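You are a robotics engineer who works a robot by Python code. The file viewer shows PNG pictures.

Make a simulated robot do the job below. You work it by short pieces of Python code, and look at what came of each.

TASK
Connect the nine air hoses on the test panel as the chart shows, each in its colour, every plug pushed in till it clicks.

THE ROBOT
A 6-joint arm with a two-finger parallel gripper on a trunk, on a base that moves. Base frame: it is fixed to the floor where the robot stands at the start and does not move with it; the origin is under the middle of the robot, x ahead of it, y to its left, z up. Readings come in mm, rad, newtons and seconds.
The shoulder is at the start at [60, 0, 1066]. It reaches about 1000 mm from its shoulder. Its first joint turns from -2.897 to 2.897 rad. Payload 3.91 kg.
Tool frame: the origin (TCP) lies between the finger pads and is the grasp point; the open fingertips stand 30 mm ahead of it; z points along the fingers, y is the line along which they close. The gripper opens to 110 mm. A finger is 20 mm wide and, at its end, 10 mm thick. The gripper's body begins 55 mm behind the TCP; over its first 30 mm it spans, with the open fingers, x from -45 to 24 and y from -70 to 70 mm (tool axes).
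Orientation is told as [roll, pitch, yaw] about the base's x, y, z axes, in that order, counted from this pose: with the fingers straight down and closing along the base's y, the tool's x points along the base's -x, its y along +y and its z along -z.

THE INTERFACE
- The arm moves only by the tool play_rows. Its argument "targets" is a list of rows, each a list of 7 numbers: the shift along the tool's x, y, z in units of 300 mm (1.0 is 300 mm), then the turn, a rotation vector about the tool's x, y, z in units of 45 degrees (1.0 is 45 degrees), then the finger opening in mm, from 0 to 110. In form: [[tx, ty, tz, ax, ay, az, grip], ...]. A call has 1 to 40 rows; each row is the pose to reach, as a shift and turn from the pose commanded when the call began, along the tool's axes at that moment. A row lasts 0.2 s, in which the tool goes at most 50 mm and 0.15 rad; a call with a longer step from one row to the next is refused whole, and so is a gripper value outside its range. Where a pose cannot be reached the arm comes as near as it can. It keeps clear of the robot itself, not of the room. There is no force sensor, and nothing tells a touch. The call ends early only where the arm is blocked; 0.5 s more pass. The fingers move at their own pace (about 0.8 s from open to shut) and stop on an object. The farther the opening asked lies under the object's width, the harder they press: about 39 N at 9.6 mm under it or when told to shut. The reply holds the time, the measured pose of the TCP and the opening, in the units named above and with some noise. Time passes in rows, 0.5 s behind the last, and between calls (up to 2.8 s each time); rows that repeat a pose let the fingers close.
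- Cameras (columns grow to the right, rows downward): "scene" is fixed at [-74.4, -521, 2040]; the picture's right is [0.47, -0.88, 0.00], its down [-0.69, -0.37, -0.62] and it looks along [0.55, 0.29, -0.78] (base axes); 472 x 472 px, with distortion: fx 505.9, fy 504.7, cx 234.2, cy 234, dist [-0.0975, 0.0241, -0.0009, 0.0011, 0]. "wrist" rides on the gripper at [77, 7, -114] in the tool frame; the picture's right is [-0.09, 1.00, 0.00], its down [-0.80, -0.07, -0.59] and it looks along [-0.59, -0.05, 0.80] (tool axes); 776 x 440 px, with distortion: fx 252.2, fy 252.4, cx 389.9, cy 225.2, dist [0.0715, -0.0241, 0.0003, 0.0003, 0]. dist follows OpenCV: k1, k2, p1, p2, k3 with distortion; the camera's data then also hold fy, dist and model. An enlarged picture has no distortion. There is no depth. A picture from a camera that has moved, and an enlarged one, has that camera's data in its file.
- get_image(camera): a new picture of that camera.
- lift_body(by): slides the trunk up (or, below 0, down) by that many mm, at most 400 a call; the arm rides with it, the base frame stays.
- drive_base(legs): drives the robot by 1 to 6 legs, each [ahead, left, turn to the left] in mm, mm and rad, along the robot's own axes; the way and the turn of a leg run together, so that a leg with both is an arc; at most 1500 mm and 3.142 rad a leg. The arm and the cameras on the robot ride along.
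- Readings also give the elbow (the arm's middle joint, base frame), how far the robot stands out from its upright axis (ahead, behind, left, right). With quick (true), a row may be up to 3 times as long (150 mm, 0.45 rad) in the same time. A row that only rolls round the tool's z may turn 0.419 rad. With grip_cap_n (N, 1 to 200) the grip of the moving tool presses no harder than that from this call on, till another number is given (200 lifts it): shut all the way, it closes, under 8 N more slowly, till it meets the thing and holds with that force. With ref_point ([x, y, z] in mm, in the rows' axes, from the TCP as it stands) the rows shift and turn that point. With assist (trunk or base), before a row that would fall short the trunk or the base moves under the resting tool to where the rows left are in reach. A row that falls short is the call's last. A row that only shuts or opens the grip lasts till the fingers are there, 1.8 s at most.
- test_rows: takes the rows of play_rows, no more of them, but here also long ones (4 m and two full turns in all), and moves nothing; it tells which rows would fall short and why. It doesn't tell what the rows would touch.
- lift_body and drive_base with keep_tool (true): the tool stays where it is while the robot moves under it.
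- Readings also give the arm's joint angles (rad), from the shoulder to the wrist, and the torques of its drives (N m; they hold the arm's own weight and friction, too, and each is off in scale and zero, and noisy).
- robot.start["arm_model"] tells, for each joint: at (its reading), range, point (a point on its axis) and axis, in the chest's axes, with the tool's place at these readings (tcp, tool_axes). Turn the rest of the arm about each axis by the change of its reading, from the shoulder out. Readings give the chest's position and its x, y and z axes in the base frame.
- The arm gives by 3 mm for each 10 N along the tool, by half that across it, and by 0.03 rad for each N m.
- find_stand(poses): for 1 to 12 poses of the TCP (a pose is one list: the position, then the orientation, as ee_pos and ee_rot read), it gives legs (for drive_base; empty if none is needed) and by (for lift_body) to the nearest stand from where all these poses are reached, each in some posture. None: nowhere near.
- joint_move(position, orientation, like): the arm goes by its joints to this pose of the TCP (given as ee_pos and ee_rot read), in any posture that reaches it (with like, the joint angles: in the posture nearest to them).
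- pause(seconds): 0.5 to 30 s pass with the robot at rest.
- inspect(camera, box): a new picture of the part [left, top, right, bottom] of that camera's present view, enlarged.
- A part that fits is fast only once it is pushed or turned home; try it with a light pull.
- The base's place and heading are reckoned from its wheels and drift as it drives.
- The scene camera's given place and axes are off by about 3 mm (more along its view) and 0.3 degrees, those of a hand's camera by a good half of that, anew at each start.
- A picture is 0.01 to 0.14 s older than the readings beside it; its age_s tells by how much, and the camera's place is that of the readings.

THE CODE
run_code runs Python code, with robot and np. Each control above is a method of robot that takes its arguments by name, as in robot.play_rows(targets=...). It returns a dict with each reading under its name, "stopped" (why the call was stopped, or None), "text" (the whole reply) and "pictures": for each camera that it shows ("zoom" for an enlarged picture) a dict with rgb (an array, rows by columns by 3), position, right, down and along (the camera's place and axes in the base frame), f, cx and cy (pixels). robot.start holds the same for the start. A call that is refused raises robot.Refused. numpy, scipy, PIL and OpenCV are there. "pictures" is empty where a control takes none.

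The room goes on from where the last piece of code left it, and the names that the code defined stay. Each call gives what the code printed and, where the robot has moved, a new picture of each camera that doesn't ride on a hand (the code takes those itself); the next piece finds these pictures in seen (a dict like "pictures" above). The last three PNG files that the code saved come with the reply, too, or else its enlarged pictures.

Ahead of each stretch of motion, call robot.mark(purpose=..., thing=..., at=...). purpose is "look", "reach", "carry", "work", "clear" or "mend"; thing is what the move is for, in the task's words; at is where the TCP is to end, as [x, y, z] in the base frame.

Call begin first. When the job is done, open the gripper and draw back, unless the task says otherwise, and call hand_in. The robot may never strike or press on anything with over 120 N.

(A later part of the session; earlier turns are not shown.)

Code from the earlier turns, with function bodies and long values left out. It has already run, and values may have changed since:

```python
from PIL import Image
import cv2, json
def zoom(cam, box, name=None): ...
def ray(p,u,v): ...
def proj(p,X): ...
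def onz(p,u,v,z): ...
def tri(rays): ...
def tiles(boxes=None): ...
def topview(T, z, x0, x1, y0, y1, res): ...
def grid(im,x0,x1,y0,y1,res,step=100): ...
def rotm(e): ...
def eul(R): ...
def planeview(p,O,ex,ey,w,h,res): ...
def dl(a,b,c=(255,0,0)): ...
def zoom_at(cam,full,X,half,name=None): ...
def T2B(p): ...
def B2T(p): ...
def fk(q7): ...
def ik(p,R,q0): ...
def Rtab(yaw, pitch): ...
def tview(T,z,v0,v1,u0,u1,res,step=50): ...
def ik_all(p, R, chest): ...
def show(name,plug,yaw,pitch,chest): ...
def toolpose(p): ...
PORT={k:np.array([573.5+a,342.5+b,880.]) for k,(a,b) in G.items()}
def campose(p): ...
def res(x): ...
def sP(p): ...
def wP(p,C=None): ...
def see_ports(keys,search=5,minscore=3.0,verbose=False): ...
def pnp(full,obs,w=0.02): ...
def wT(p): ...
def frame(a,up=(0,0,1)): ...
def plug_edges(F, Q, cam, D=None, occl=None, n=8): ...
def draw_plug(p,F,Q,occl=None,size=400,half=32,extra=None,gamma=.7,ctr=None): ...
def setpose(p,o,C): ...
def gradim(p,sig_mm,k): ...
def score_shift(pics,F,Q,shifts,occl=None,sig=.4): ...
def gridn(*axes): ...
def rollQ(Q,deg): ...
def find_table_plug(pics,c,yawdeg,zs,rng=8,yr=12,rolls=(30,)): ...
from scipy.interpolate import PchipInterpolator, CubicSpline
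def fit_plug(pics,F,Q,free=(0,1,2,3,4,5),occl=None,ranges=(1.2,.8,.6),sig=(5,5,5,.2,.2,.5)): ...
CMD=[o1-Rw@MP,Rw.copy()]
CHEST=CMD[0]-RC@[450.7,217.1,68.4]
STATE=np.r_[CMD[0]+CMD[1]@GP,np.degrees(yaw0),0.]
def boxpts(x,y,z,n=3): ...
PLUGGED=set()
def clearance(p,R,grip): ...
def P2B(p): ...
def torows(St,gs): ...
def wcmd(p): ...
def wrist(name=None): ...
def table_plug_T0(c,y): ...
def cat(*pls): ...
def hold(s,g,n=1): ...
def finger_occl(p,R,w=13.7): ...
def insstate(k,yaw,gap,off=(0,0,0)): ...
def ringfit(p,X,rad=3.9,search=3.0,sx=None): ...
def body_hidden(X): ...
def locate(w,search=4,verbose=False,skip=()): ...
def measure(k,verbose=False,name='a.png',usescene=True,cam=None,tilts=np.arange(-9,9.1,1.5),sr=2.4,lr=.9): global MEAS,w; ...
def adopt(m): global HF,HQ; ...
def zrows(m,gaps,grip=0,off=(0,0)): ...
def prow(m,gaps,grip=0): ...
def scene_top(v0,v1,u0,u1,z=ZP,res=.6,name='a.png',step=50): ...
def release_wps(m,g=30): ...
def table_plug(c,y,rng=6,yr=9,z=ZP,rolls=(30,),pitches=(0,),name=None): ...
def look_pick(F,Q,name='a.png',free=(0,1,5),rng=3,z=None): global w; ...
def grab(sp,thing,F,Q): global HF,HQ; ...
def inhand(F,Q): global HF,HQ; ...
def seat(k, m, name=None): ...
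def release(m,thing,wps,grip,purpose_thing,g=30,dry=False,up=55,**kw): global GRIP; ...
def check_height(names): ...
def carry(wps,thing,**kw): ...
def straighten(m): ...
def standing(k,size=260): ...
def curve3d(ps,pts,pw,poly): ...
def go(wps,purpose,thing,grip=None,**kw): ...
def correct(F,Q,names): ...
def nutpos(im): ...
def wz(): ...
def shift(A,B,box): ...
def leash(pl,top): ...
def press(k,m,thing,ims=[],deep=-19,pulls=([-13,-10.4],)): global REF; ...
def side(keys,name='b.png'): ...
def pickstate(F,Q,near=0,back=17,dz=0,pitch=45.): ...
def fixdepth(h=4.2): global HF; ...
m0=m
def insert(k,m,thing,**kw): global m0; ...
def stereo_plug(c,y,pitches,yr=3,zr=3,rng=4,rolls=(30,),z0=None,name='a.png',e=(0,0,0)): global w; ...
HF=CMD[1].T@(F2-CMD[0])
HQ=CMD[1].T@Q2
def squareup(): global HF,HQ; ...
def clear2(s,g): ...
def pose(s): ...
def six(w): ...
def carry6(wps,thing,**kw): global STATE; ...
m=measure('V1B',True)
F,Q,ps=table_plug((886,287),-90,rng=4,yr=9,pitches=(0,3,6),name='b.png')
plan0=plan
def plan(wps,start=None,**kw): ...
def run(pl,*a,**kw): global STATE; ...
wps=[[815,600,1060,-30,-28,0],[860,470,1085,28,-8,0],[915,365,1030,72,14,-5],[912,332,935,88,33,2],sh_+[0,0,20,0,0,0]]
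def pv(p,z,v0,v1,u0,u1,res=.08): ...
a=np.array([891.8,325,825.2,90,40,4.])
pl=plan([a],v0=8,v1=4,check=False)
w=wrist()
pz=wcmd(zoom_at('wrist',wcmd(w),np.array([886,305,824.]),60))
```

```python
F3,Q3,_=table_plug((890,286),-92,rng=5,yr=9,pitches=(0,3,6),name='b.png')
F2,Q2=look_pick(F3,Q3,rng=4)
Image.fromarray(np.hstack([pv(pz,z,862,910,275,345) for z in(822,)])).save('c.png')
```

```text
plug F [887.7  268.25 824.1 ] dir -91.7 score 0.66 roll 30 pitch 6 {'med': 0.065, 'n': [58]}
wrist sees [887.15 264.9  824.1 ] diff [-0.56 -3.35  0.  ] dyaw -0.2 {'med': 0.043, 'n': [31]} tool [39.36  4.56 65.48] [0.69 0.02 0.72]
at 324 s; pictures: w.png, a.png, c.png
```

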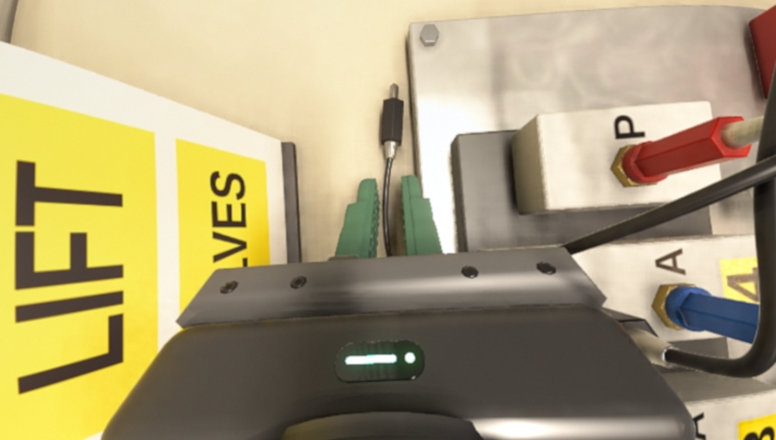

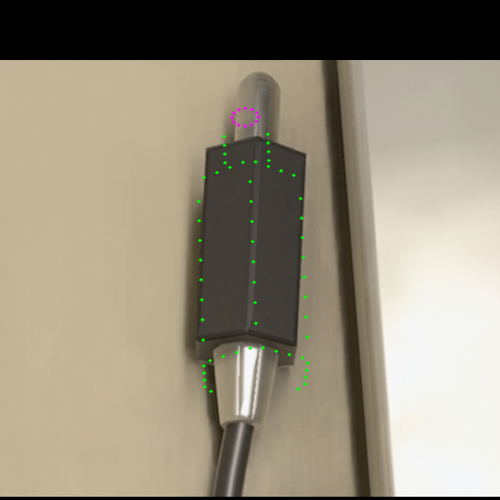

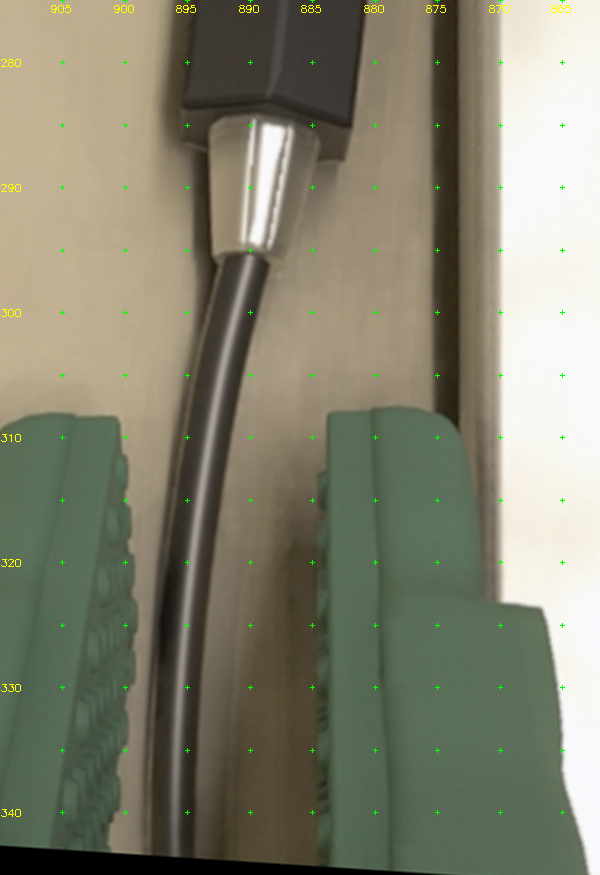

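```python
St=np.array([[892.5,318,825.0,90,40,4],[893,310,824.8,90,40,3.5],[894,304,824.6,90,40,3],[896,302.5,824.6,90,40,2.5],[899.5,302,824.6,90,40,1.5],[903,302,824.6,90,40,.5],[905,302,824.6,90,40,0]])
gs=np.array([11,7.5,4.5,4.5,4.5,4.5,4.5])
print([clear2(s,5)[0] for s in St])
run((St,gs),'mend','black hose: ease its free plug away from the plate edge')
w=wrist(); pz=wcmd(zoom_at('wrist',wcmd(w),np.array([895,285,824.]),60))
Image.fromarray(pv(pz,824,865,920,245,325,res=.1)).save('c.png')
```

```text
[('portV4B', 7.6), ('portV4B', 8.1), ('valves', 7.6), ('valves', 7.1), ('valves', 6.2), ('valves', 5.2), ('valves', 4.7)]
t 326.2 err [-1.02  2.99  2.36] [ 0.06  0.35 -0.2 ] grip 3.8 q [-19.  80.  39. -38.  79. -58.] tq [  3.17 -24.61  -5.84  -0.78  -0.68   0.01] stopped None
at 326 s; pictures: scene, c.png
```

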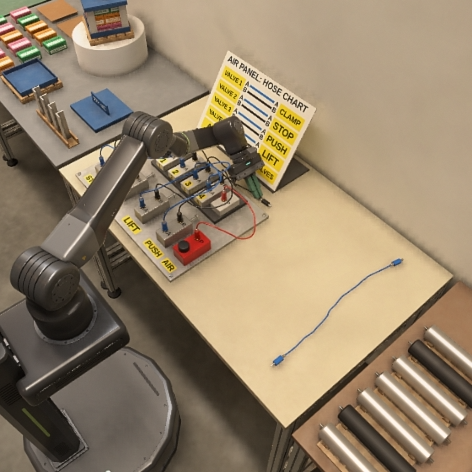

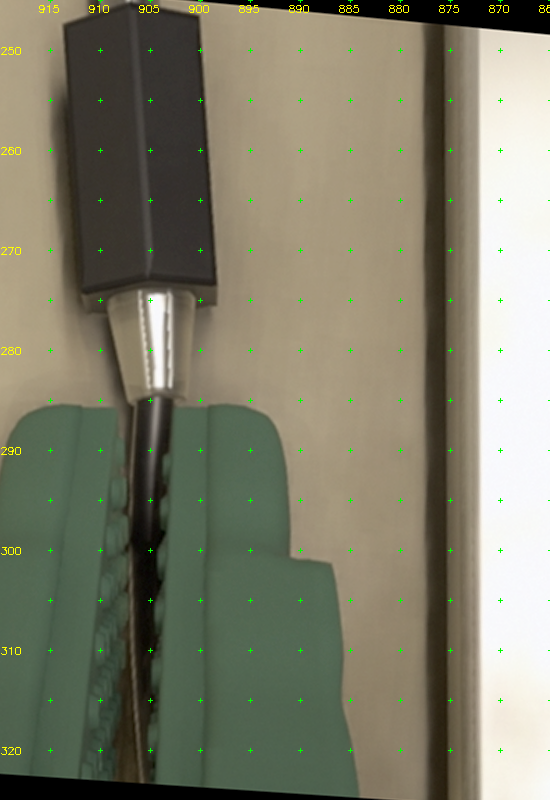

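```python
s0=STATE.copy(); s1=s0+[0,0,2,0,0]
run(cat(hold(s1,24)),'reach','black hose for CLAMP B, free plug')
F3,Q3,_=table_plug((904,263),-87,rng=5,yr=9,pitches=(0,3,6),name='b.png')
F2,Q2=look_pick(F3,Q3,rng=4)
print(pickstate(F2,Q2,90,dz=1.0,pitch=40))
```

```text
t 326.8 err [-0.93  2.49  0.46] [0.18 0.44 0.36] grip 23.5 q [-19.  80.  40. -38.  79. -58.] tq [  2.48 -27.29  -6.23  -1.    -0.32   0.01] stopped None
plug F [906.2  251.06 824.1 ] dir -84.7 score 0.96 roll 30 pitch 0 {'med': 0.07, 'n': [78]}
wrist sees [906.74 248.5  824.1 ] diff [ 0.55 -2.57  0.  ] dyaw -0.5 {'med': 0.065, 'n': [58]} tool [33.62 -1.74 62.07] [ 0.76 -0.09  0.64]
[905.3  265.43 825.6   94.88  40.  ]
at 327 s; pictures: scene, b.png, w.png, a.png
```

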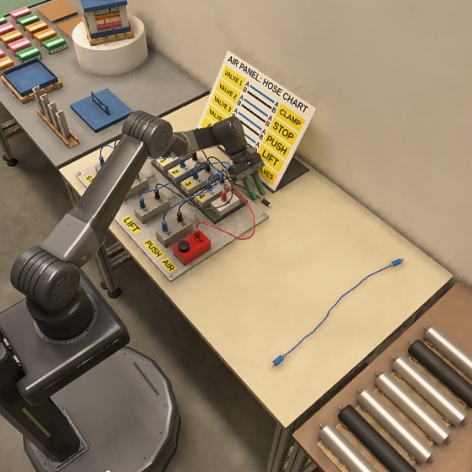

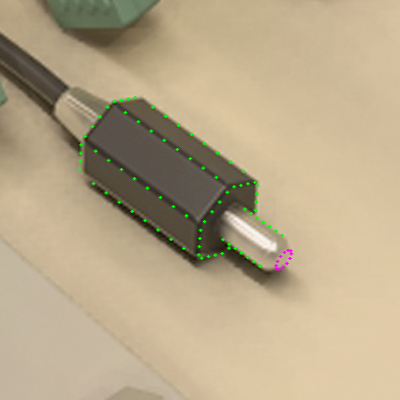

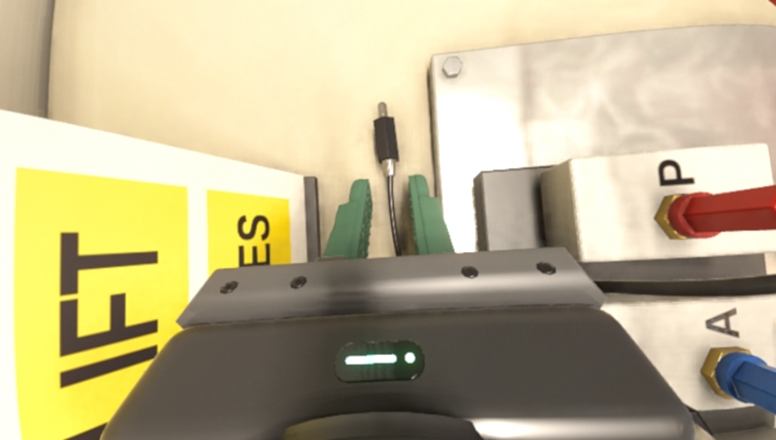

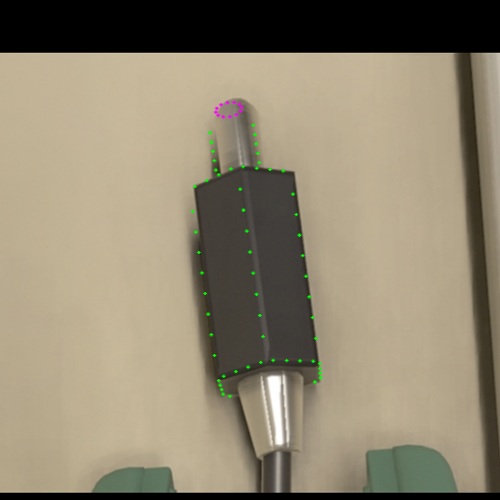

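```python
sp=pickstate(F2,Q2,90,dz=1.2,pitch=40); sp[3]=93.5; sp[0]-=0.5
print(clear2(sp,24)[:3])
pl=plan([(STATE+sp)/2+[0,0,1.5,0,0],sp],v0=8,v1=4,check=False)
run(pl,'reach','black hose for CLAMP B, free plug')
F3,Q3=look_pick(F2,Q2,rng=6,free=(0,1,5))
print(pickstate(F3,Q3,90,dz=1.2,pitch=40)-sp)
```

```text
[('valves', 5.9), ('chart1', 15.3), ('portV4B', 20.5)]
t 328.2 err [-1.67  2.29  0.06] [-0.12  0.26 -0.13] grip 23.9 q [-16.  77.  46. -41.  73. -59.] tq [  1.91 -28.36  -6.64  -1.09   0.14  -0.05] stopped None
wrist sees [906.03 249.43 824.1 ] diff [-0.72  0.94  0.  ] dyaw -1.0 {'med': 0.025, 'n': [73]} tool [ 5.44 -0.25 37.38] [ 0.77 -0.01  0.64]
[0.07 0.96 0.   0.43 0.  ]
at 328 s; pictures: scene, w.png, a.png
```

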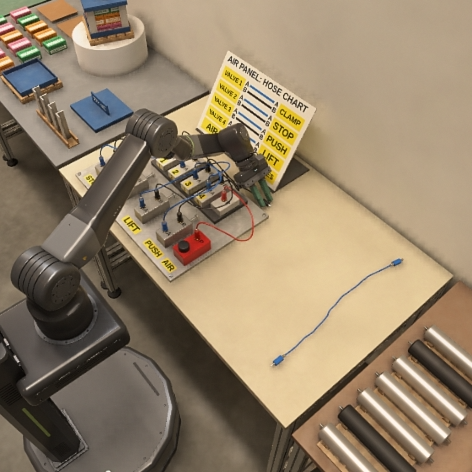

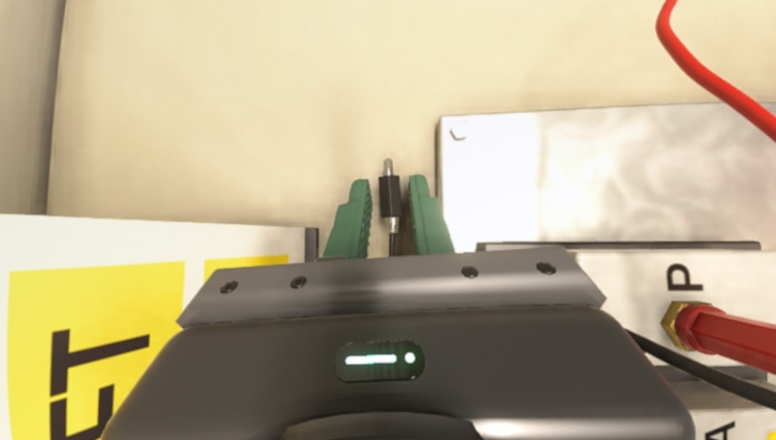

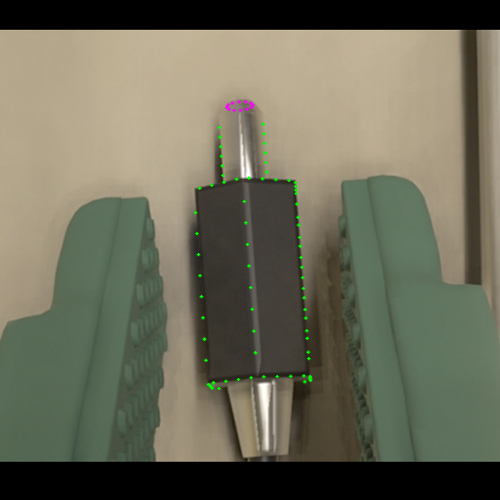

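```python
run(hold(STATE,0),'reach','black hose for CLAMP B, free plug')
inhand(F3,Q3); print(HF,HQ[:,2])
z=zoom('scene',[100,90,300,290],'b.png')
for y in (10,0,-20,-35,-50,-65):
    show('CLAMPB',PORT['CLAMPB']+[0,0,25],y,-50,CHEST)
    s=np.r_[PORT['CLAMPB']+[0,0,10],y,-50]; print('   ',clear2(s,14)[:3])
```

```text
t 329.0 err [ 0.52  1.66 -2.04] [-0.18  0.3   0.  ] grip 14.1 q [-16.  77.  45. -41.  73. -59.] tq [  0.51 -27.44  -5.65  -0.68   0.15  -0.03] stopped None
wrist sees [906.14 249.66 824.1 ] diff [0.11 0.22 0.  ] dyaw 0.2 {'med': 0.032, 'n': [73]} tool [ 5.27 -0.37 37.24] [ 0.77 -0.01  0.64]
[ 5.27 -0.37 37.24] [ 0.77 -0.01  0.64]
CLAMPB         yaw   10 [ -41   47  116 -137   36  165]
    [('portLIFTA', 42.2), ('portCLAMPA', 42.9), ('CLAMPAblk', 49.1)]
CLAMPB         yaw    0 [ -48   48  114 -117   40  159]
    [('portCLAMPA', 42.7), ('CLAMPAblk', 49.3), ('portLIFTA', 56.6)]
CLAMPB         yaw  -20 [-56  51 105 -83  49 149]
    [('portSTOPA', 28.4), ('portCLAMPA', 43.0), ('CLAMPAblk', 49.3)]
CLAMPB         yaw  -35 [-59  54  96 -64  58 144]
    [('portSTOPA', 15.1), ('portSTOPB', 31.4), ('portCLAMPA', 45.8)]
CLAMPB         yaw  -50 [-60  58  86 -51  69 143]
    [('portSTOPB', 12.3), ('portSTOPA', 15.2), ('STOPAblk', 30.9)]
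CLAMPB         yaw  -65 [-58  61  76 -41  80 144]
    [('portSTOPB', 9.8), ('portSTOPA', 15.2), ('STOPAblk', 28.9)]
at 330 s; pictures: scene, w.png, a.png, b.png
```

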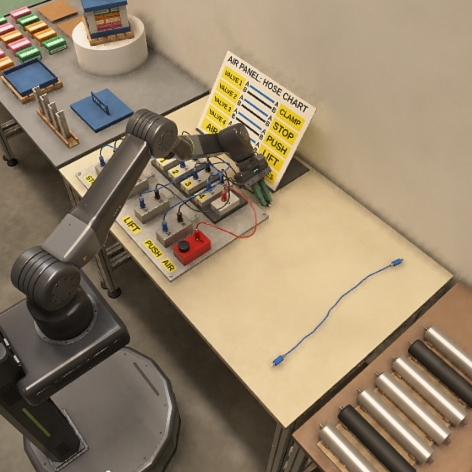

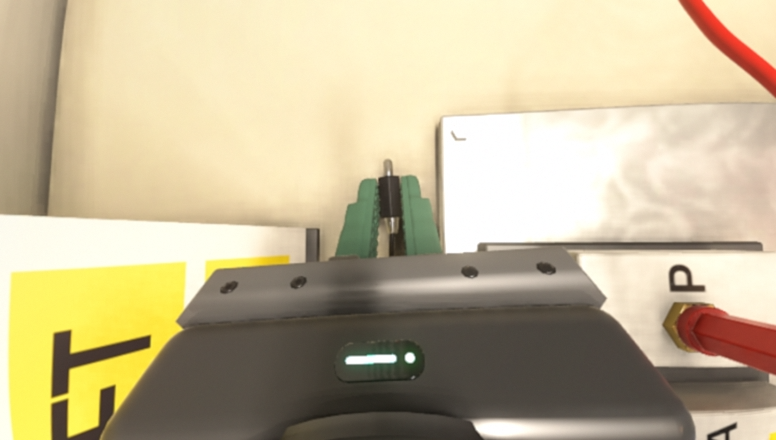

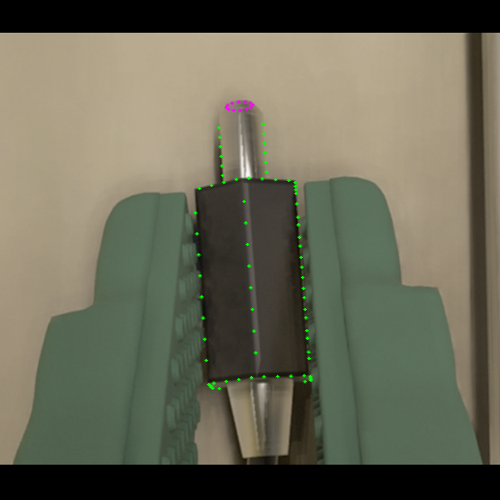

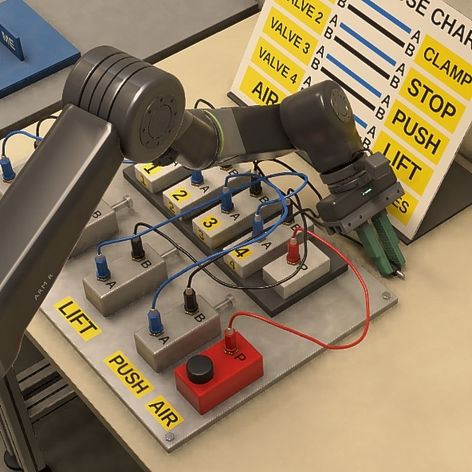

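```python
squareup(); print(HF); fixdepth(5.0)
si=insstate('CLAMPB',-16,5,off=(1,-2,2)); print(si)
wps=[[910,270,890,92,38],[900,325,1030,68,10],[855,430,1140,32,-26],[765,535,1165,0,-43],[655,580,1060,-14,-50],si+[0,0,35,0,0],si]
pl=plan(wps,grip=0,wmax=.13); leash(pl,PORT['V1B']+[0,0,40])
print(robot.test_rows(targets=torows(pl[0][:40],pl[1][:40]))['text'][:200])
for s in pl[0][::2]: print(s.round(),clear2(s,14)[:2])
```

```text
[ 5.27 -0.2  37.24]
inhand [ 5.6  -0.17 36.56]
[628.61 580.93 914.65 -16.   -50.  ]
rows 30 ikerr 0.0 min [-57.  27.  30. -88.  39. -66.] max [-12.  77. 108.   9.  94. 149.] step [ 5.  4.  6. 13.  7. 19.] clear (18.7, 'hand-chart1') at 0
[331, 324, 315, 307, 301, 297, 295, 294, 293, 293, 294, 294, 294, 293, 290, 285, 281, 278, 277, 277, 271, 259, 247, 235, 221, 210, 204, 198, 196, 195]
every row is in reach
[907. 266. 843.  93.  40.] [('chart1', 18.7), ('portV4B', 23.0)]
[910. 273. 910.  91.  36.] [('chart2', 43.1), ('chart3', 44.8)]
[906. 294. 970.  81.  25.] [('chart4', 59.8), ('chart3', 68.5)]
[ 902.  316. 1014.   72.   14.] [('chart5', 81.4), ('chart4', 84.7)]
[ 896.  341. 1054.   62.    3.] [('chart5', 106.8), ('chart6', 111.2)]
[ 885.  368. 1090.   52.   -7.] [('chart6', 139.5), ('chart5', 146.8)]
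[ 871.  399. 1120.   42.  -18.] [('chart6', 178.9), ('chart5', 189.6)]
[ 853.  433. 1141.   31.  -27.] [('chart6', 221.7), ('chart5', 231.3)]
[ 827.  472. 1154.   19.  -34.] [('chart6', 266.9), ('chart5', 276.0)]
[ 791.  514. 1163.    6.  -40.] [('portLIFTB', 279.2), ('portLIFTA', 284.5)]
[ 735.  552. 1153.   -5.  -46.] [('portLIFTA', 267.7), ('portLIFTB', 270.8)]
[ 680.  574. 1100.  -12.  -49.] [('portSTOPA', 206.2), ('portSTOPB', 216.4)]
[ 644.  580. 1028.  -15.  -50.] [('portSTOPA', 142.6), ('portSTOPB', 148.1)]
[629. 581. 963. -16. -50.] [('portSTOPA', 81.0), ('portSTOPB', 96.6)]
[629. 581. 924. -16. -50.] [('portSTOPA', 49.2), ('portSTOPB', 72.6)]
at 330 s; pictures: scene
```

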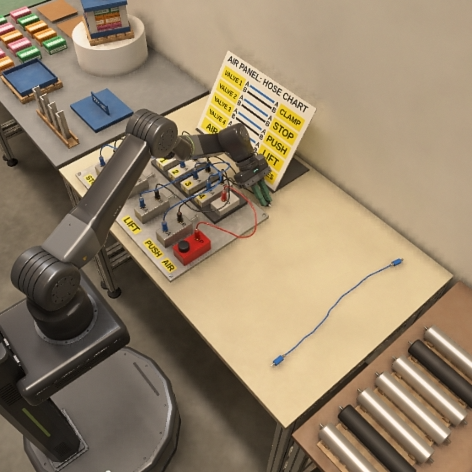

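```python
pw=setpose(w,*m['cam']); cs=np.array([128.04,-505.92,2029.86])
def tri2(app,poly):
    poly=np.array(poly,float); dense=np.vstack([np.linspace(poly[i],poly[i+1],60) for i in range(len(poly)-1)])
    for a in app:
        zz=np.arange(900,1100,1.); X=cs+np.outer((cs[2]-zz)/(cs[2]-824.1),np.r_[a,824.1]-cs); u=proj(pw,X)
        d=np.linalg.norm(u[:,None]-dense[None],axis=2).min(1); i=d.argmin(); print(a,X[i].round(),round(d[i],1))
tri2([(780,652),(760,668),(740,690),(720,715),(700,745),(680,785)],[(-60,368),(0,358),(90,342),(178,325),(240,312)])
tri2([(830,640),(810,660),(790,690),(775,715),(760,745),(740,800)],[(-60,424),(0,401),(90,366),(178,332),(240,310)])
```

```text
(780, 652) [689. 491. 992.] 0.2
(760, 668) [673. 506. 990.] 0.4
(740, 690) [658. 529. 986.] 0.6
(720, 715) [642. 555. 982.] 0.2
(700, 745) [626. 583. 980.] 0.6
(680, 785) [ 586.  565. 1030.] 0.6
(830, 640) [729. 476. 997.] 10.4
(810, 660) [717. 502. 988.] 0.4
(790, 690) [700. 527. 988.] 0.3
(775, 715) [687. 549. 988.] 0.6
(760, 745) [674. 575. 988.] 0.2
(740, 800) [657. 622. 988.] 1.0
at 330 s; pictures: none, as the robot has not moved
```

```python
wps=[[910,270,890,92,38],[900,325,1030,68,10],[855,430,1140,32,-26],[750,530,1165,0,-43],[625,570,1080,-14,-50],[598,583,985,-16,-50],[617,582,938,-16,-50],si]
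carry(wps,'black hose to CLAMP B',wmax=.13)
m=measure('CLAMPB',True)
z=zoom('scene',[60,100,260,300],'b.png')
```

```text
rows 30 ikerr 0.0 min [-61.  25.  29. -88.  38. -66.] max [-12.  77. 109.   9.  94. 149.] step [ 5.  4.  6. 14.  8. 21.] clear (19.0, 'hand-chart1') at 0
t 336.1 err [-1.87  0.64  0.11] [-0.14  0.2   0.11] grip 14.1 q [-56.  49. 109. -88.  47. 150.] tq [ -0.2  -18.88  -2.93  -0.26   0.44  -0.03] stopped None
CLAMPA [ 6.84 -1.49  0.  ] 4.03 3.53
CLAMPB [ 8.35 -1.78  0.  ] 3.91 2.21
V1A [13.14 -1.81  0.  ] 3.95 2.78
cam ['CLAMPA', 'V1A'] [-3.95 -0.39 -1.7 ] [0.03 0.01 0.21] res 0.0
tool err [-3.8   0.09 -1.76] | pred tip [-2.78 -1.81  5.24] | search 2.11 1.5 [0.3 0.3 0. ] 
FIT tip [-3.12 -1.92  4.88] tilt [-1.71  0.07] {'med': 0.058, 'n': [64, 37]} inhand [ 5.85 -0.28 36.84] [ 0.78 -0.01  0.62]
at 336 s; pictures: scene, w.png, a.png, b.png
```

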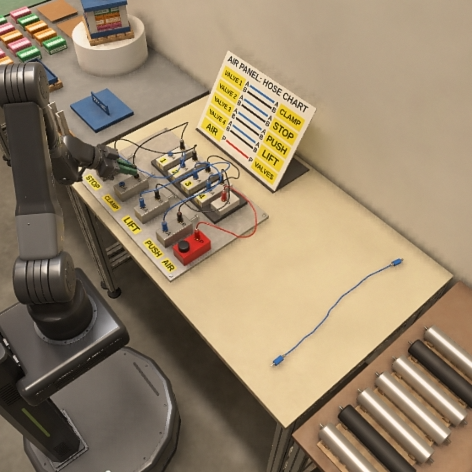

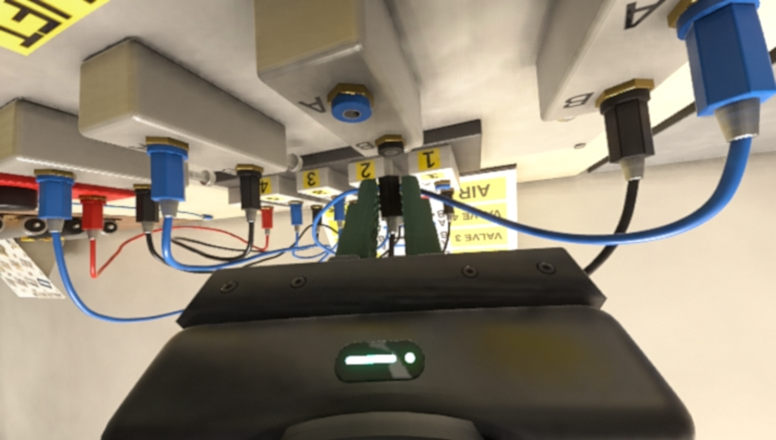

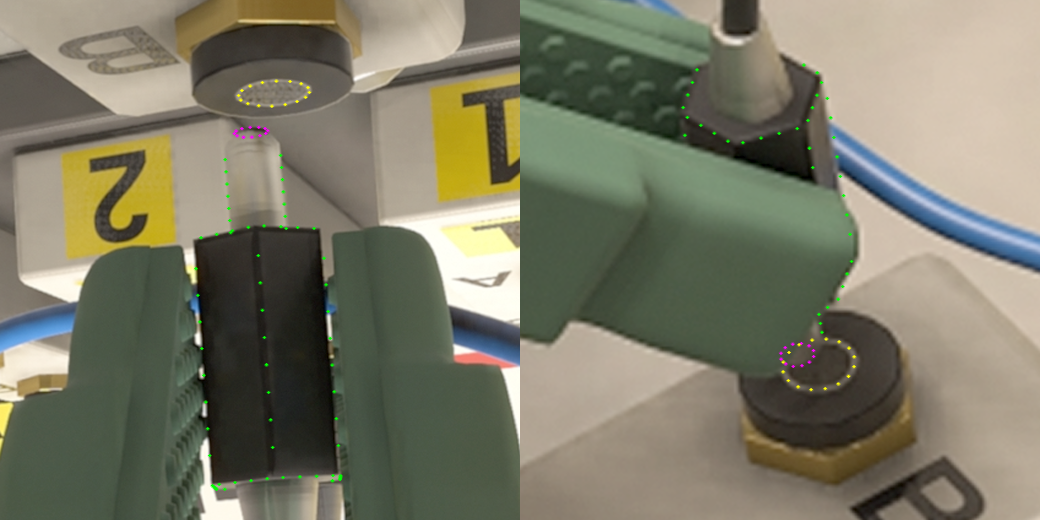

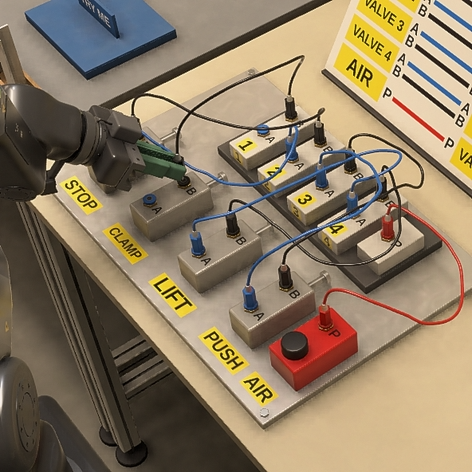

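```python
m['tip'][:2]*=0.87
ok=insert('CLAMPB',straighten(m),'black hose, plug in CLAMP B'); print(ok)
```

```text
pitch -> -51.7 tilt [-0.11 -0.39]
t 337.5 err [-2.83  1.07  0.4 ] [0.11 0.13 0.19] grip 14.1 q [-56.  51. 108. -91.  48. 153.] tq [  0.22 -17.75  -3.77  -0.11   0.34  -0.03] stopped None
cam ['CLAMPA'] [-0.84 -0.47 -1.3 ] [ 0.02  0.06 -0.03] res 0.0
tool err [-0.87 -0.54 -1.44] | pred tip [ 2.46 -0.98 -4.2 ] | search 1.84 0.0 [-1.5 -0.3  0.2] 
FIT tip [ 0.93 -0.76 -3.73] tilt [-0.32 -1.22] {'med': 0.056, 'n': [63, 29]} inhand [ 6.45 -0.31 35.33] [ 0.78 -0.02  0.62]
gap of body above collar 9.45 score 0.81
t 338.9 err [-4.14  2.24  7.07] [-0.11 -0.52 -0.03] grip 14.1 q [-56.  52. 108. -92.  48. 155.] tq [  1.42 -11.41  -1.67   0.38  -1.93  -0.01] stopped None
gap of body above collar 0.3 score 1.0
t 339.5 err [-2.2   1.65 -0.93] [0.04 0.15 0.27] grip 14.1 q [-56.  52. 108. -92.  48. 154.] tq [  0.95 -20.24  -4.69  -0.4    0.79  -0.01] stopped None
cmd -10.7 MOVED 0.12 match 1.0
gap of body above collar 0.6 score 0.92
True
at 340 s; pictures: scene, w.png, c.png, a.png
```

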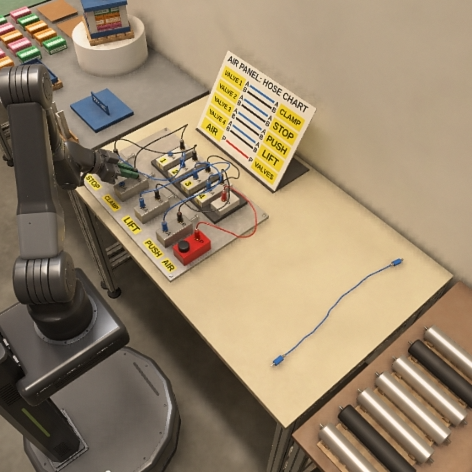

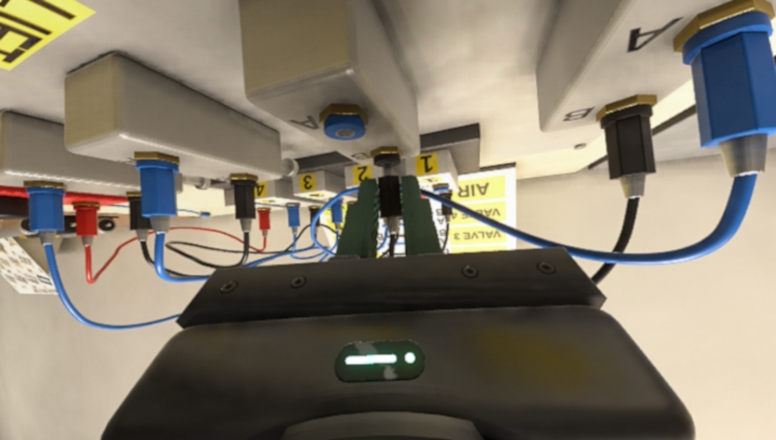

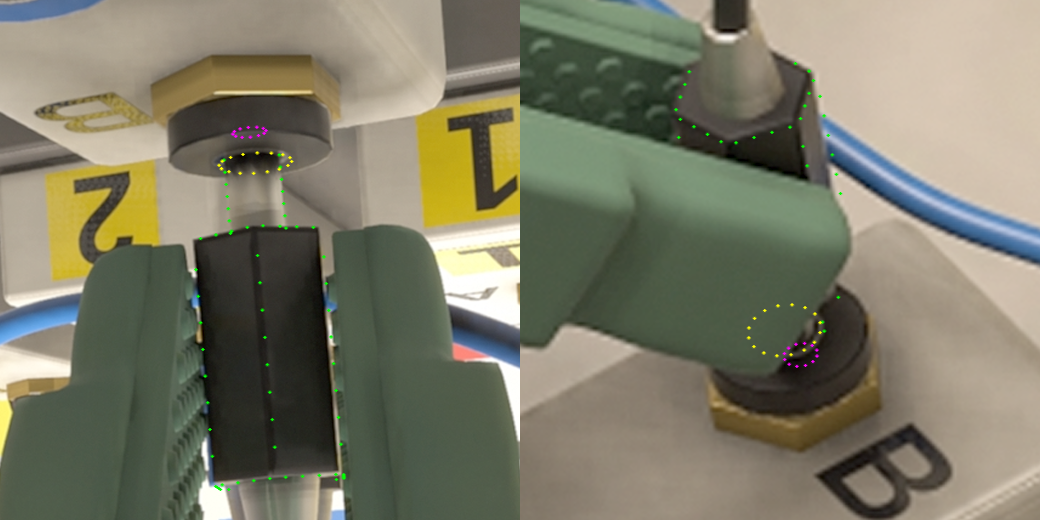

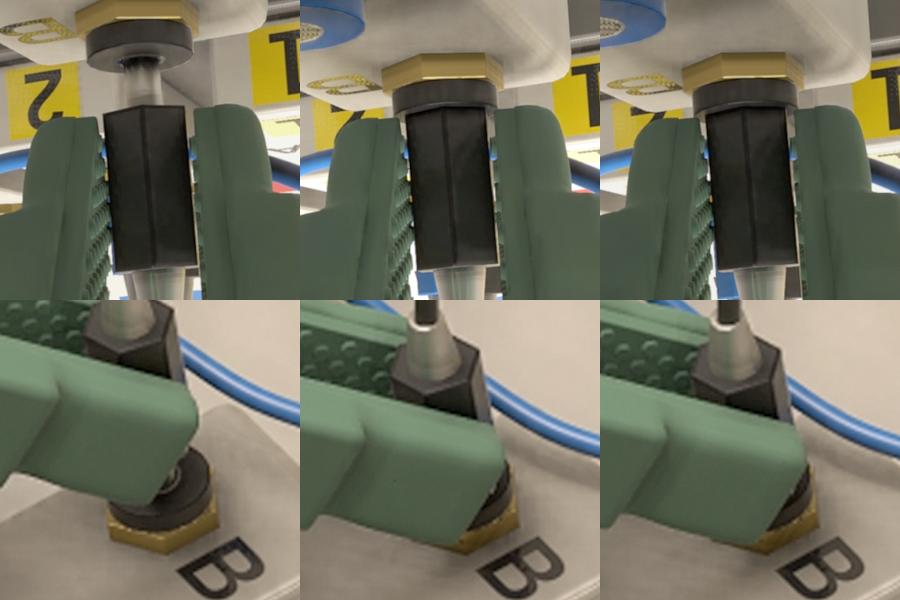

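```python
import time
PLUGGED.add('CLAMPB')
side(['CLAMPB','STOPB','STOPA','LIFTA'],'c.png')
Ff,Qf,_=table_plug((1046,-158),-8,rng=5,yr=9,pitches=(0,3,6),name='b.png')
F,Q,_=table_plug((566,-160),180,rng=5,yr=9,pitches=(0,3,6),name='b.png')
im=scene_top(450,1150,-320,850,res=1.0,name='a.png')
```

```text
plug F [1056.   -161.18  824.1 ] dir -13.0 score 0.96 roll 30 pitch 0 {'med': 0.036, 'n': [69]}
plug F [ 552.86 -160.24  824.1 ] dir -179.9 score 0.99 roll 30 pitch 0 {'med': 0.038, 'n': [78]}
at 340 s; pictures: c.png, b.png, a.png
```

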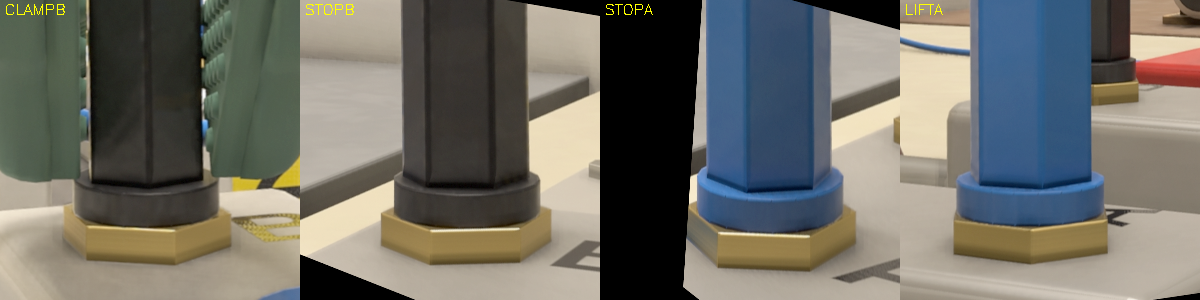

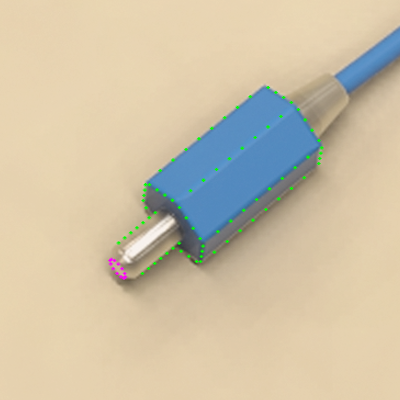

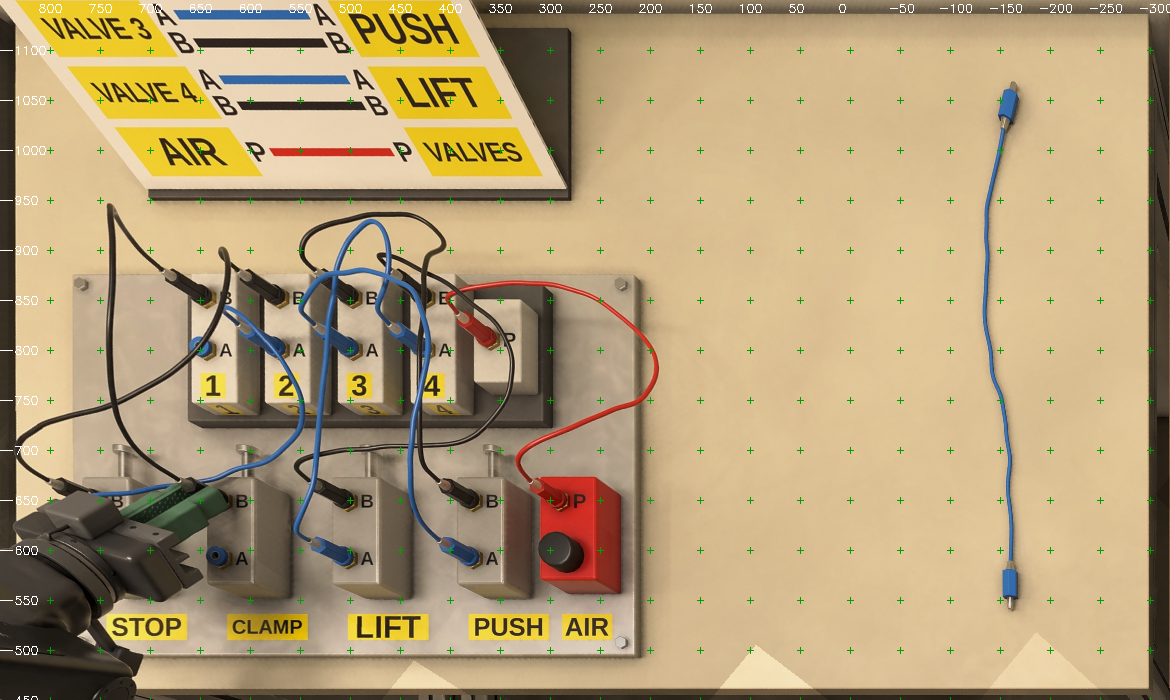

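```python
def resamp(P,n):
    P=np.array(P,float); d=np.r_[0,np.cumsum(np.linalg.norm(np.diff(P,axis=0),axis=1))]
    t=np.linspace(0,d[-1],n); return np.stack([PchipInterpolator(d,P[:,i])(t) for i in range(3)],1),d[-1]
import scipy.linalg as sla
BOX=[((490,872),(212,778),829.5),((735,852),(298,625),870),((950,1125),(280,705),1100)]
def sim(shape,St,HFa,mp=.012,lin=.02,EI=3e-4,mu=.6,dt=.004,boxes=BOX):
    # node 0: tail plug's nose, ... last two nodes: held plug. implicit-ish (XPBD-like direct) chain in metres
    N=26; X,L=resamp(shape,N); X=X/1000; l=L/1000/(N-1); V=np.zeros_like(X)
    ms=np.full(N,lin*l); ms[:2]=mp/2; ms[2]+=.001; rad=np.full(N,.002); rad[:3]=.0066
    kb=np.full(N-2,EI/l**3); kb[0]*=30
    D=np.zeros((N-2,N))
    for i in range(N-2): D[i,i:i+3]=[1,-2,1]
    K=D.T@(kb[:,None]*D)
    hf,a=HFa; T=np.arange(len(St))*.2; P=np.array([[p+R@(hf-(17+l*1000)*a),p+R@(hf-17*a)] for p,R in map(pose,St)])/1000
    sp=PchipInterpolator(T,P); out=[]; ten=np.zeros(N-1); fn=ms*9.81
    n=N-2
    for it in range(int((T[-1]+.6)/dt)):
        t=min(it*dt,T[-1]); Xn=X.copy(); Xn[-2:]=sp(t)
        e=np.diff(X,axis=0); ln=np.linalg.norm(e,axis=1); u=e/ln[:,None]
        A=np.zeros((N,3,N,3)); b=ms[:,None]*(V*.995+[0,0,-9.81*dt])/dt
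        Kt=K.copy(); g=np.maximum(ten,0)/l; i=np.arange(N-1)
        Kg=np.zeros((N,N)); Kg[i,i]+=g; Kg[i+1,i+1]+=g; Kg[i,i+1]-=g; Kg[i+1,i]-=g
        M=np.diag(ms/dt)+(K*1.5+Kg)*dt
        for c in range(3): A[:,c,:,c]=M
        b-=K@X
        gz=np.full(N,.8175); kc=300.
        for (v0,v1),(u0,u1),zt in boxes:
            dd=np.stack([X[:,0]-v0/1000,v1/1000-X[:,0],X[:,1]-u0/1000,u1/1000-X[:,1],zt/1000-X[:,2]],1)+rad[:,None]
            ins=(dd>0).all(1); j=dd.argmin(1)
            for k in np.where(ins)[0]:
                if j[k]==4: gz[k]=zt/1000
                else:
                    c=j[k]//2; s=1 if j[k]%2 else -1; b[k,c]+=s*kc*dd[k,j[k]]; A[k,c,k,c]+=kc*dt
        pen=gz+rad-X[:,2]; con=pen>0; k=np.where(con)[0]
        b[k,2]+=kc*pen[k]; A[k,2,k,2]+=kc*dt*2
        fn=.7*fn+.3*np.where(con,kc*pen,0); cf=mu*fn/(np.linalg.norm(V[:,:2],axis=1)+.002); k=np.arange(N)
        A[k,0,k,0]+=cf; A[k,1,k,1]+=cf
        A=A.reshape(3*N,3*N); b=b.ravel(); J=np.zeros((N-1,N,3)); J[i,i]=-u; J[i,i+1]=u; J=J.reshape(N-1,-1)[:-1]; c=-(ln-l)[:-1]/dt*.5
        vb=((Xn-X)/dt)[-2:].ravel(); f=3*n
        S=np.block([[A[:f,:f],J[:,:f].T],[J[:,:f],-1e-6*np.eye(N-2)]]); r=np.r_[b[:f]-A[:f,f:]@vb,c-J[:,f:]@vb]
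        x=np.linalg.solve(S,r); V=np.r_[x[:f],vb].reshape(N,3); ten[:-1]=x[f:]
        X=X+V*dt
        if it%int(.2/dt)==0: out.append(X*1000)
    return np.array(out)
def endp(o):
    X=o[-1]; d=X[0]-X[2]; return ((X[0]*.3+X[1]*.7)[:2]).round().tolist(),round(float(np.degrees(np.arctan2(d[1],d[0]))))
s_a=np.array([900.95,574.39,824.9,-89,40,0]); si1=np.array([822.94,596.4,916.95,-64,-50])
St_old=plan0(six([[908,579,865,-89,40,0],[938,622,925,-88,34,16],[952,690,965,-80,8,30],[905,685,985,-70,-26,22],[845,628,975,-64,-45,5],si1+[0,0,30,0,0],si1]),start=s_a,grip=0,wmax=.13,check=False)[0]
St_old=np.vstack([s_a,St_old]); HFa=(np.array([6.5,0,38.3]),np.array([.766,0,.643]))
shape0=[(876,80,824),(877,120,824),(881,200,819.5),(888,300,819.5),(897,400,819.5),(900,540,823),(900.8,574,824)]
t0=time.time()
for mp,lin,EI in((.012,.02,3e-4),(.006,.04,3e-4),(.02,.012,3e-4),(.012,.02,1e-3),(.006,.06,1e-3)):
    o=sim(shape0,St_old,HFa,mp,lin,EI); print(mp,lin,EI,endp(o),o[-1][[5,10,15,20]].round().tolist())
print(time.time()-t0)
```

```text
0.012 0.02 0.0003 ([895.0, 268.0], -82) [[881.0, 352.0, 824.0], [846.0, 427.0, 872.0], [815.0, 467.0, 957.0], [814.0, 551.0, 996.0]]
0.006 0.04 0.0003 ([900.0, 274.0], -87) [[895.0, 358.0, 820.0], [873.0, 453.0, 831.0], [824.0, 488.0, 906.0], [809.0, 541.0, 980.0]]
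0.02 0.012 0.0003 ([892.0, 264.0], -74) [[867.0, 342.0, 839.0], [837.0, 406.0, 907.0], [819.0, 463.0, 986.0], [819.0, 555.0, 1001.0]]
0.012 0.02 0.001 ([894.0, 273.0], -79) [[885.0, 320.0, 905.0], [871.0, 383.0, 980.0], [853.0, 468.0, 1025.0], [832.0, 559.0, 1004.0]]
0.006 0.06 0.001 ([915.0, 234.0], -63) [[877.0, 309.0, 834.0], [841.0, 385.0, 885.0], [822.0, 452.0, 955.0], [820.0, 542.0, 988.0]]
4.364637136459351
at 340 s; pictures: none, as the robot has not moved
```

```python
PAR=((.003,.04,2e-4),(.006,.04,3e-4),(.002,.06,3e-4),(.012,.02,2e-4))
for p in PAR: print(p,endp(sim(shape0,St_old,HFa,*p)))
shapeB=[(1062,-162.5,824),(1021,-153,824),(950,-138,819.5),(830,-135,819.5),(750,-152,819.5),(650,-161,819.5),(590,-160,823),(570,-160,824)]
HF_,HQ_=HF.copy(),HQ.copy()
sB=np.array([569.9,-160.2,825.6,0,45]); HFb=(np.array([5.3,0,39.]),np.array([.707,0,.707])); siB=np.array([773.5,597,916,-64,-45])
def trial(wps,full=False):
    St=plan0(six(wps),start=np.r_[sB,0],grip=0,wmax=.13,check=False)[0]; St=np.vstack([np.r_[sB,0],St])
    os=[sim(shapeB,St,HFb,*p) for p in PAR]; print(len(St),[endp(o) for o in os]); return os
end=[siB+[0,0,40,0,0],siB]
osA=trial([[585,-150,900,-5,42],[760,60,980,-40,30],[880,290,1050,-64,15],[830,470,1100,-64,-15],[780,590,1050,-64,-40]]+end)
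osB=trial([[585,-150,900,-5,42],[760,60,950,-40,35],[900,290,980,-70,30],[890,500,1040,-70,0],[800,600,1050,-64,-38]]+end)
osC=trial([[585,-150,900,-5,42],[700,80,1000,-40,30],[850,290,1080,-64,15],[860,500,1100,-64,-15],[790,600,1050,-64,-40]]+end)
def drawsim(oss,name='a.png'):
    base=np.array(Image.open('a.png').convert('RGB')) if False else None
    im=np.full((700,1170,3),255,np.uint8); px=lambda X:np.stack([850-X[:,1],1150-X[:,0]],1).astype(np.int32)
    for (v0,v1),(u0,u1),_ in BOX: cv2.rectangle(im,(850-u1,1150-v1),(850-u0,1150-v0),(150,150,150),1)
    for k,v in PORT.items(): cv2.circle(im,(int(850-v[1]),int(1150-v[0])),8,(0,0,0),1)
    for os,c in zip(oss,[(255,0,0),(0,160,0),(0,0,255),(200,0,200)]):
        o=os[0]; cv2.polylines(im,[px(o[:,-1])],False,c,1)
        for o in os: cv2.polylines(im,[px(o[:,1])],False,c,1); cv2.polylines(im,[px(o[-1])],False,c,2)
    Image.fromarray(im).save(name)
drawsim([osA,osB,osC])
```

```text
(0.003, 0.04, 0.0002) ([900.0, 283.0], -91)
(0.006, 0.04, 0.0003) ([900.0, 274.0], -87)
(0.002, 0.06, 0.0003) ([901.0, 285.0], -92)
(0.012, 0.02, 0.0002) ([896.0, 266.0], -87)
31 [([899.0, 259.0], -66), ([899.0, 263.0], -65), ([897.0, 270.0], -73), ([909.0, 248.0], -69)]
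34 [([933.0, 279.0], -60), ([932.0, 276.0], -65), ([929.0, 284.0], -65), ([935.0, 259.0], -65)]
32 [([899.0, 275.0], -72), ([903.0, 273.0], -73), ([894.0, 276.0], -82), ([912.0, 259.0], -69)]
at 340 s; pictures: a.png
```

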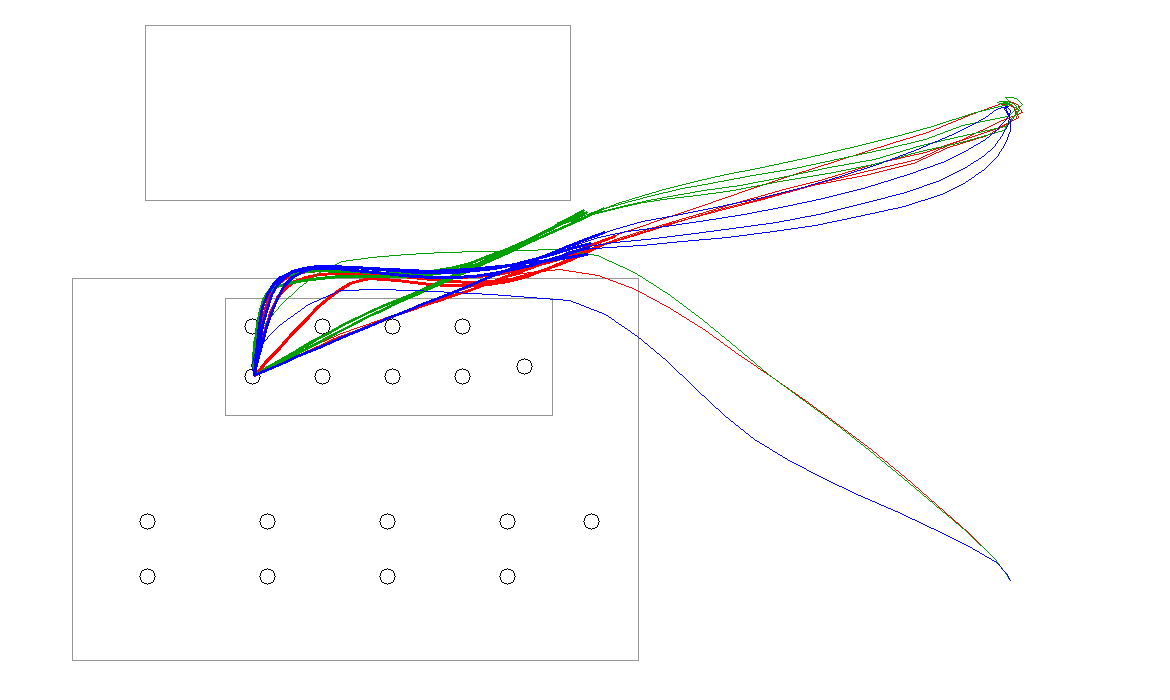

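```python
import itertools
for mp,EI,mu in itertools.product((.002,.006,.02),(.5e-4,1.5e-4,4e-4),(.25,.5,1.0)):
    o=sim(shape0,St_old,HFa,mp,.04,EI,mu); print(mp,EI,mu,endp(o),o[-1][[5,8,10,15]].round().tolist())
```

```text
0.002 5e-05 0.25 ([897.0, 306.0], -98) [[910.0, 390.0, 819.0], [921.0, 448.0, 819.0], [926.0, 487.0, 819.0], [881.0, 566.0, 827.0]]
0.002 5e-05 0.5 ([896.0, 296.0], -99) [[907.0, 380.0, 819.0], [908.0, 440.0, 819.0], [908.0, 479.0, 819.0], [900.0, 578.0, 822.0]]
0.002 5e-05 1.0 ([895.0, 285.0], -97) [[905.0, 369.0, 819.0], [905.0, 429.0, 819.0], [901.0, 468.0, 819.0], [892.0, 567.0, 822.0]]
0.002 0.00015 0.25 ([929.0, 254.0], -95) [[935.0, 338.0, 820.0], [924.0, 396.0, 819.0], [905.0, 431.0, 821.0], [843.0, 483.0, 872.0]]
0.002 0.00015 0.5 ([899.0, 287.0], -95) [[906.0, 372.0, 820.0], [904.0, 431.0, 819.0], [896.0, 470.0, 820.0], [842.0, 520.0, 872.0]]
0.002 0.00015 1.0 ([898.0, 281.0], -92) [[900.0, 366.0, 820.0], [896.0, 426.0, 819.0], [889.0, 465.0, 819.0], [843.0, 520.0, 872.0]]
0.002 0.0004 0.25 ([948.0, 226.0], -59) [[905.0, 299.0, 820.0], [876.0, 350.0, 830.0], [861.0, 382.0, 848.0], [836.0, 451.0, 914.0]]
0.002 0.0004 0.5 ([936.0, 233.0], -66) [[900.0, 310.0, 819.0], [876.0, 363.0, 828.0], [861.0, 395.0, 846.0], [835.0, 457.0, 918.0]]
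0.002 0.0004 1.0 ([901.0, 275.0], -80) [[886.0, 359.0, 819.0], [869.0, 413.0, 832.0], [854.0, 440.0, 856.0], [816.0, 473.0, 941.0]]
0.006 5e-05 0.25 ([898.0, 302.0], -97) [[909.0, 386.0, 819.0], [915.0, 445.0, 819.0], [916.0, 485.0, 819.0], [880.0, 573.0, 824.0]]
0.006 5e-05 0.5 ([897.0, 290.0], -97) [[906.0, 374.0, 819.0], [907.0, 434.0, 819.0], [904.0, 473.0, 819.0], [875.0, 566.0, 824.0]]
0.006 5e-05 1.0 ([896.0, 278.0], -95) [[902.0, 363.0, 819.0], [900.0, 422.0, 819.0], [895.0, 462.0, 819.0], [885.0, 560.0, 820.0]]
0.006 0.00015 0.25 ([901.0, 279.0], -112) [[928.0, 360.0, 820.0], [926.0, 419.0, 819.0], [909.0, 454.0, 821.0], [842.0, 496.0, 872.0]]
0.006 0.00015 0.5 ([898.0, 283.0], -94) [[903.0, 368.0, 820.0], [900.0, 428.0, 819.0], [893.0, 467.0, 819.0], [842.0, 519.0, 872.0]]
0.006 0.00015 1.0 ([897.0, 274.0], -91) [[896.0, 359.0, 820.0], [891.0, 418.0, 819.0], [884.0, 457.0, 820.0], [844.0, 515.0, 877.0]]
0.006 0.0004 0.25 ([938.0, 222.0], -63) [[900.0, 298.0, 821.0], [874.0, 350.0, 830.0], [860.0, 383.0, 848.0], [837.0, 452.0, 914.0]]
0.006 0.0004 0.5 ([907.0, 259.0], -86) [[898.0, 343.0, 819.0], [881.0, 399.0, 825.0], [863.0, 429.0, 844.0], [823.0, 471.0, 923.0]]
0.006 0.0004 1.0 ([898.0, 272.0], -84) [[888.0, 356.0, 819.0], [875.0, 413.0, 825.0], [861.0, 444.0, 845.0], [828.0, 477.0, 931.0]]
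0.02 5e-05 0.25 ([898.0, 289.0], -94) [[901.0, 374.0, 819.0], [906.0, 433.0, 819.0], [911.0, 472.0, 819.0], [902.0, 570.0, 821.0]]
0.02 5e-05 0.5 ([896.0, 276.0], -93) [[899.0, 361.0, 819.0], [897.0, 420.0, 819.0], [893.0, 459.0, 819.0], [865.0, 548.0, 836.0]]
0.02 5e-05 1.0 ([895.0, 262.0], -93) [[895.0, 347.0, 819.0], [890.0, 406.0, 819.0], [884.0, 445.0, 819.0], [879.0, 544.0, 820.0]]
0.02 0.00015 0.25 ([899.0, 281.0], -104) [[918.0, 364.0, 820.0], [919.0, 423.0, 819.0], [906.0, 460.0, 820.0], [842.0, 504.0, 872.0]]
0.02 0.00015 0.5 ([896.0, 271.0], -91) [[896.0, 356.0, 820.0], [891.0, 415.0, 819.0], [886.0, 454.0, 819.0], [843.0, 513.0, 872.0]]
0.02 0.00015 1.0 ([895.0, 262.0], -91) [[893.0, 347.0, 820.0], [886.0, 406.0, 819.0], [880.0, 445.0, 820.0], [846.0, 506.0, 878.0]]
0.02 0.0004 0.25 ([909.0, 248.0], -85) [[899.0, 332.0, 819.0], [880.0, 387.0, 826.0], [863.0, 418.0, 844.0], [826.0, 466.0, 922.0]]
0.02 0.0004 0.5 ([896.0, 268.0], -87) [[890.0, 353.0, 820.0], [878.0, 411.0, 824.0], [863.0, 442.0, 842.0], [823.0, 477.0, 925.0]]
0.02 0.0004 1.0 ([894.0, 264.0], -87) [[887.0, 349.0, 820.0], [875.0, 406.0, 824.0], [861.0, 439.0, 843.0], [827.0, 476.0, 926.0]]
at 340 s; pictures: none, as the robot has not moved
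```

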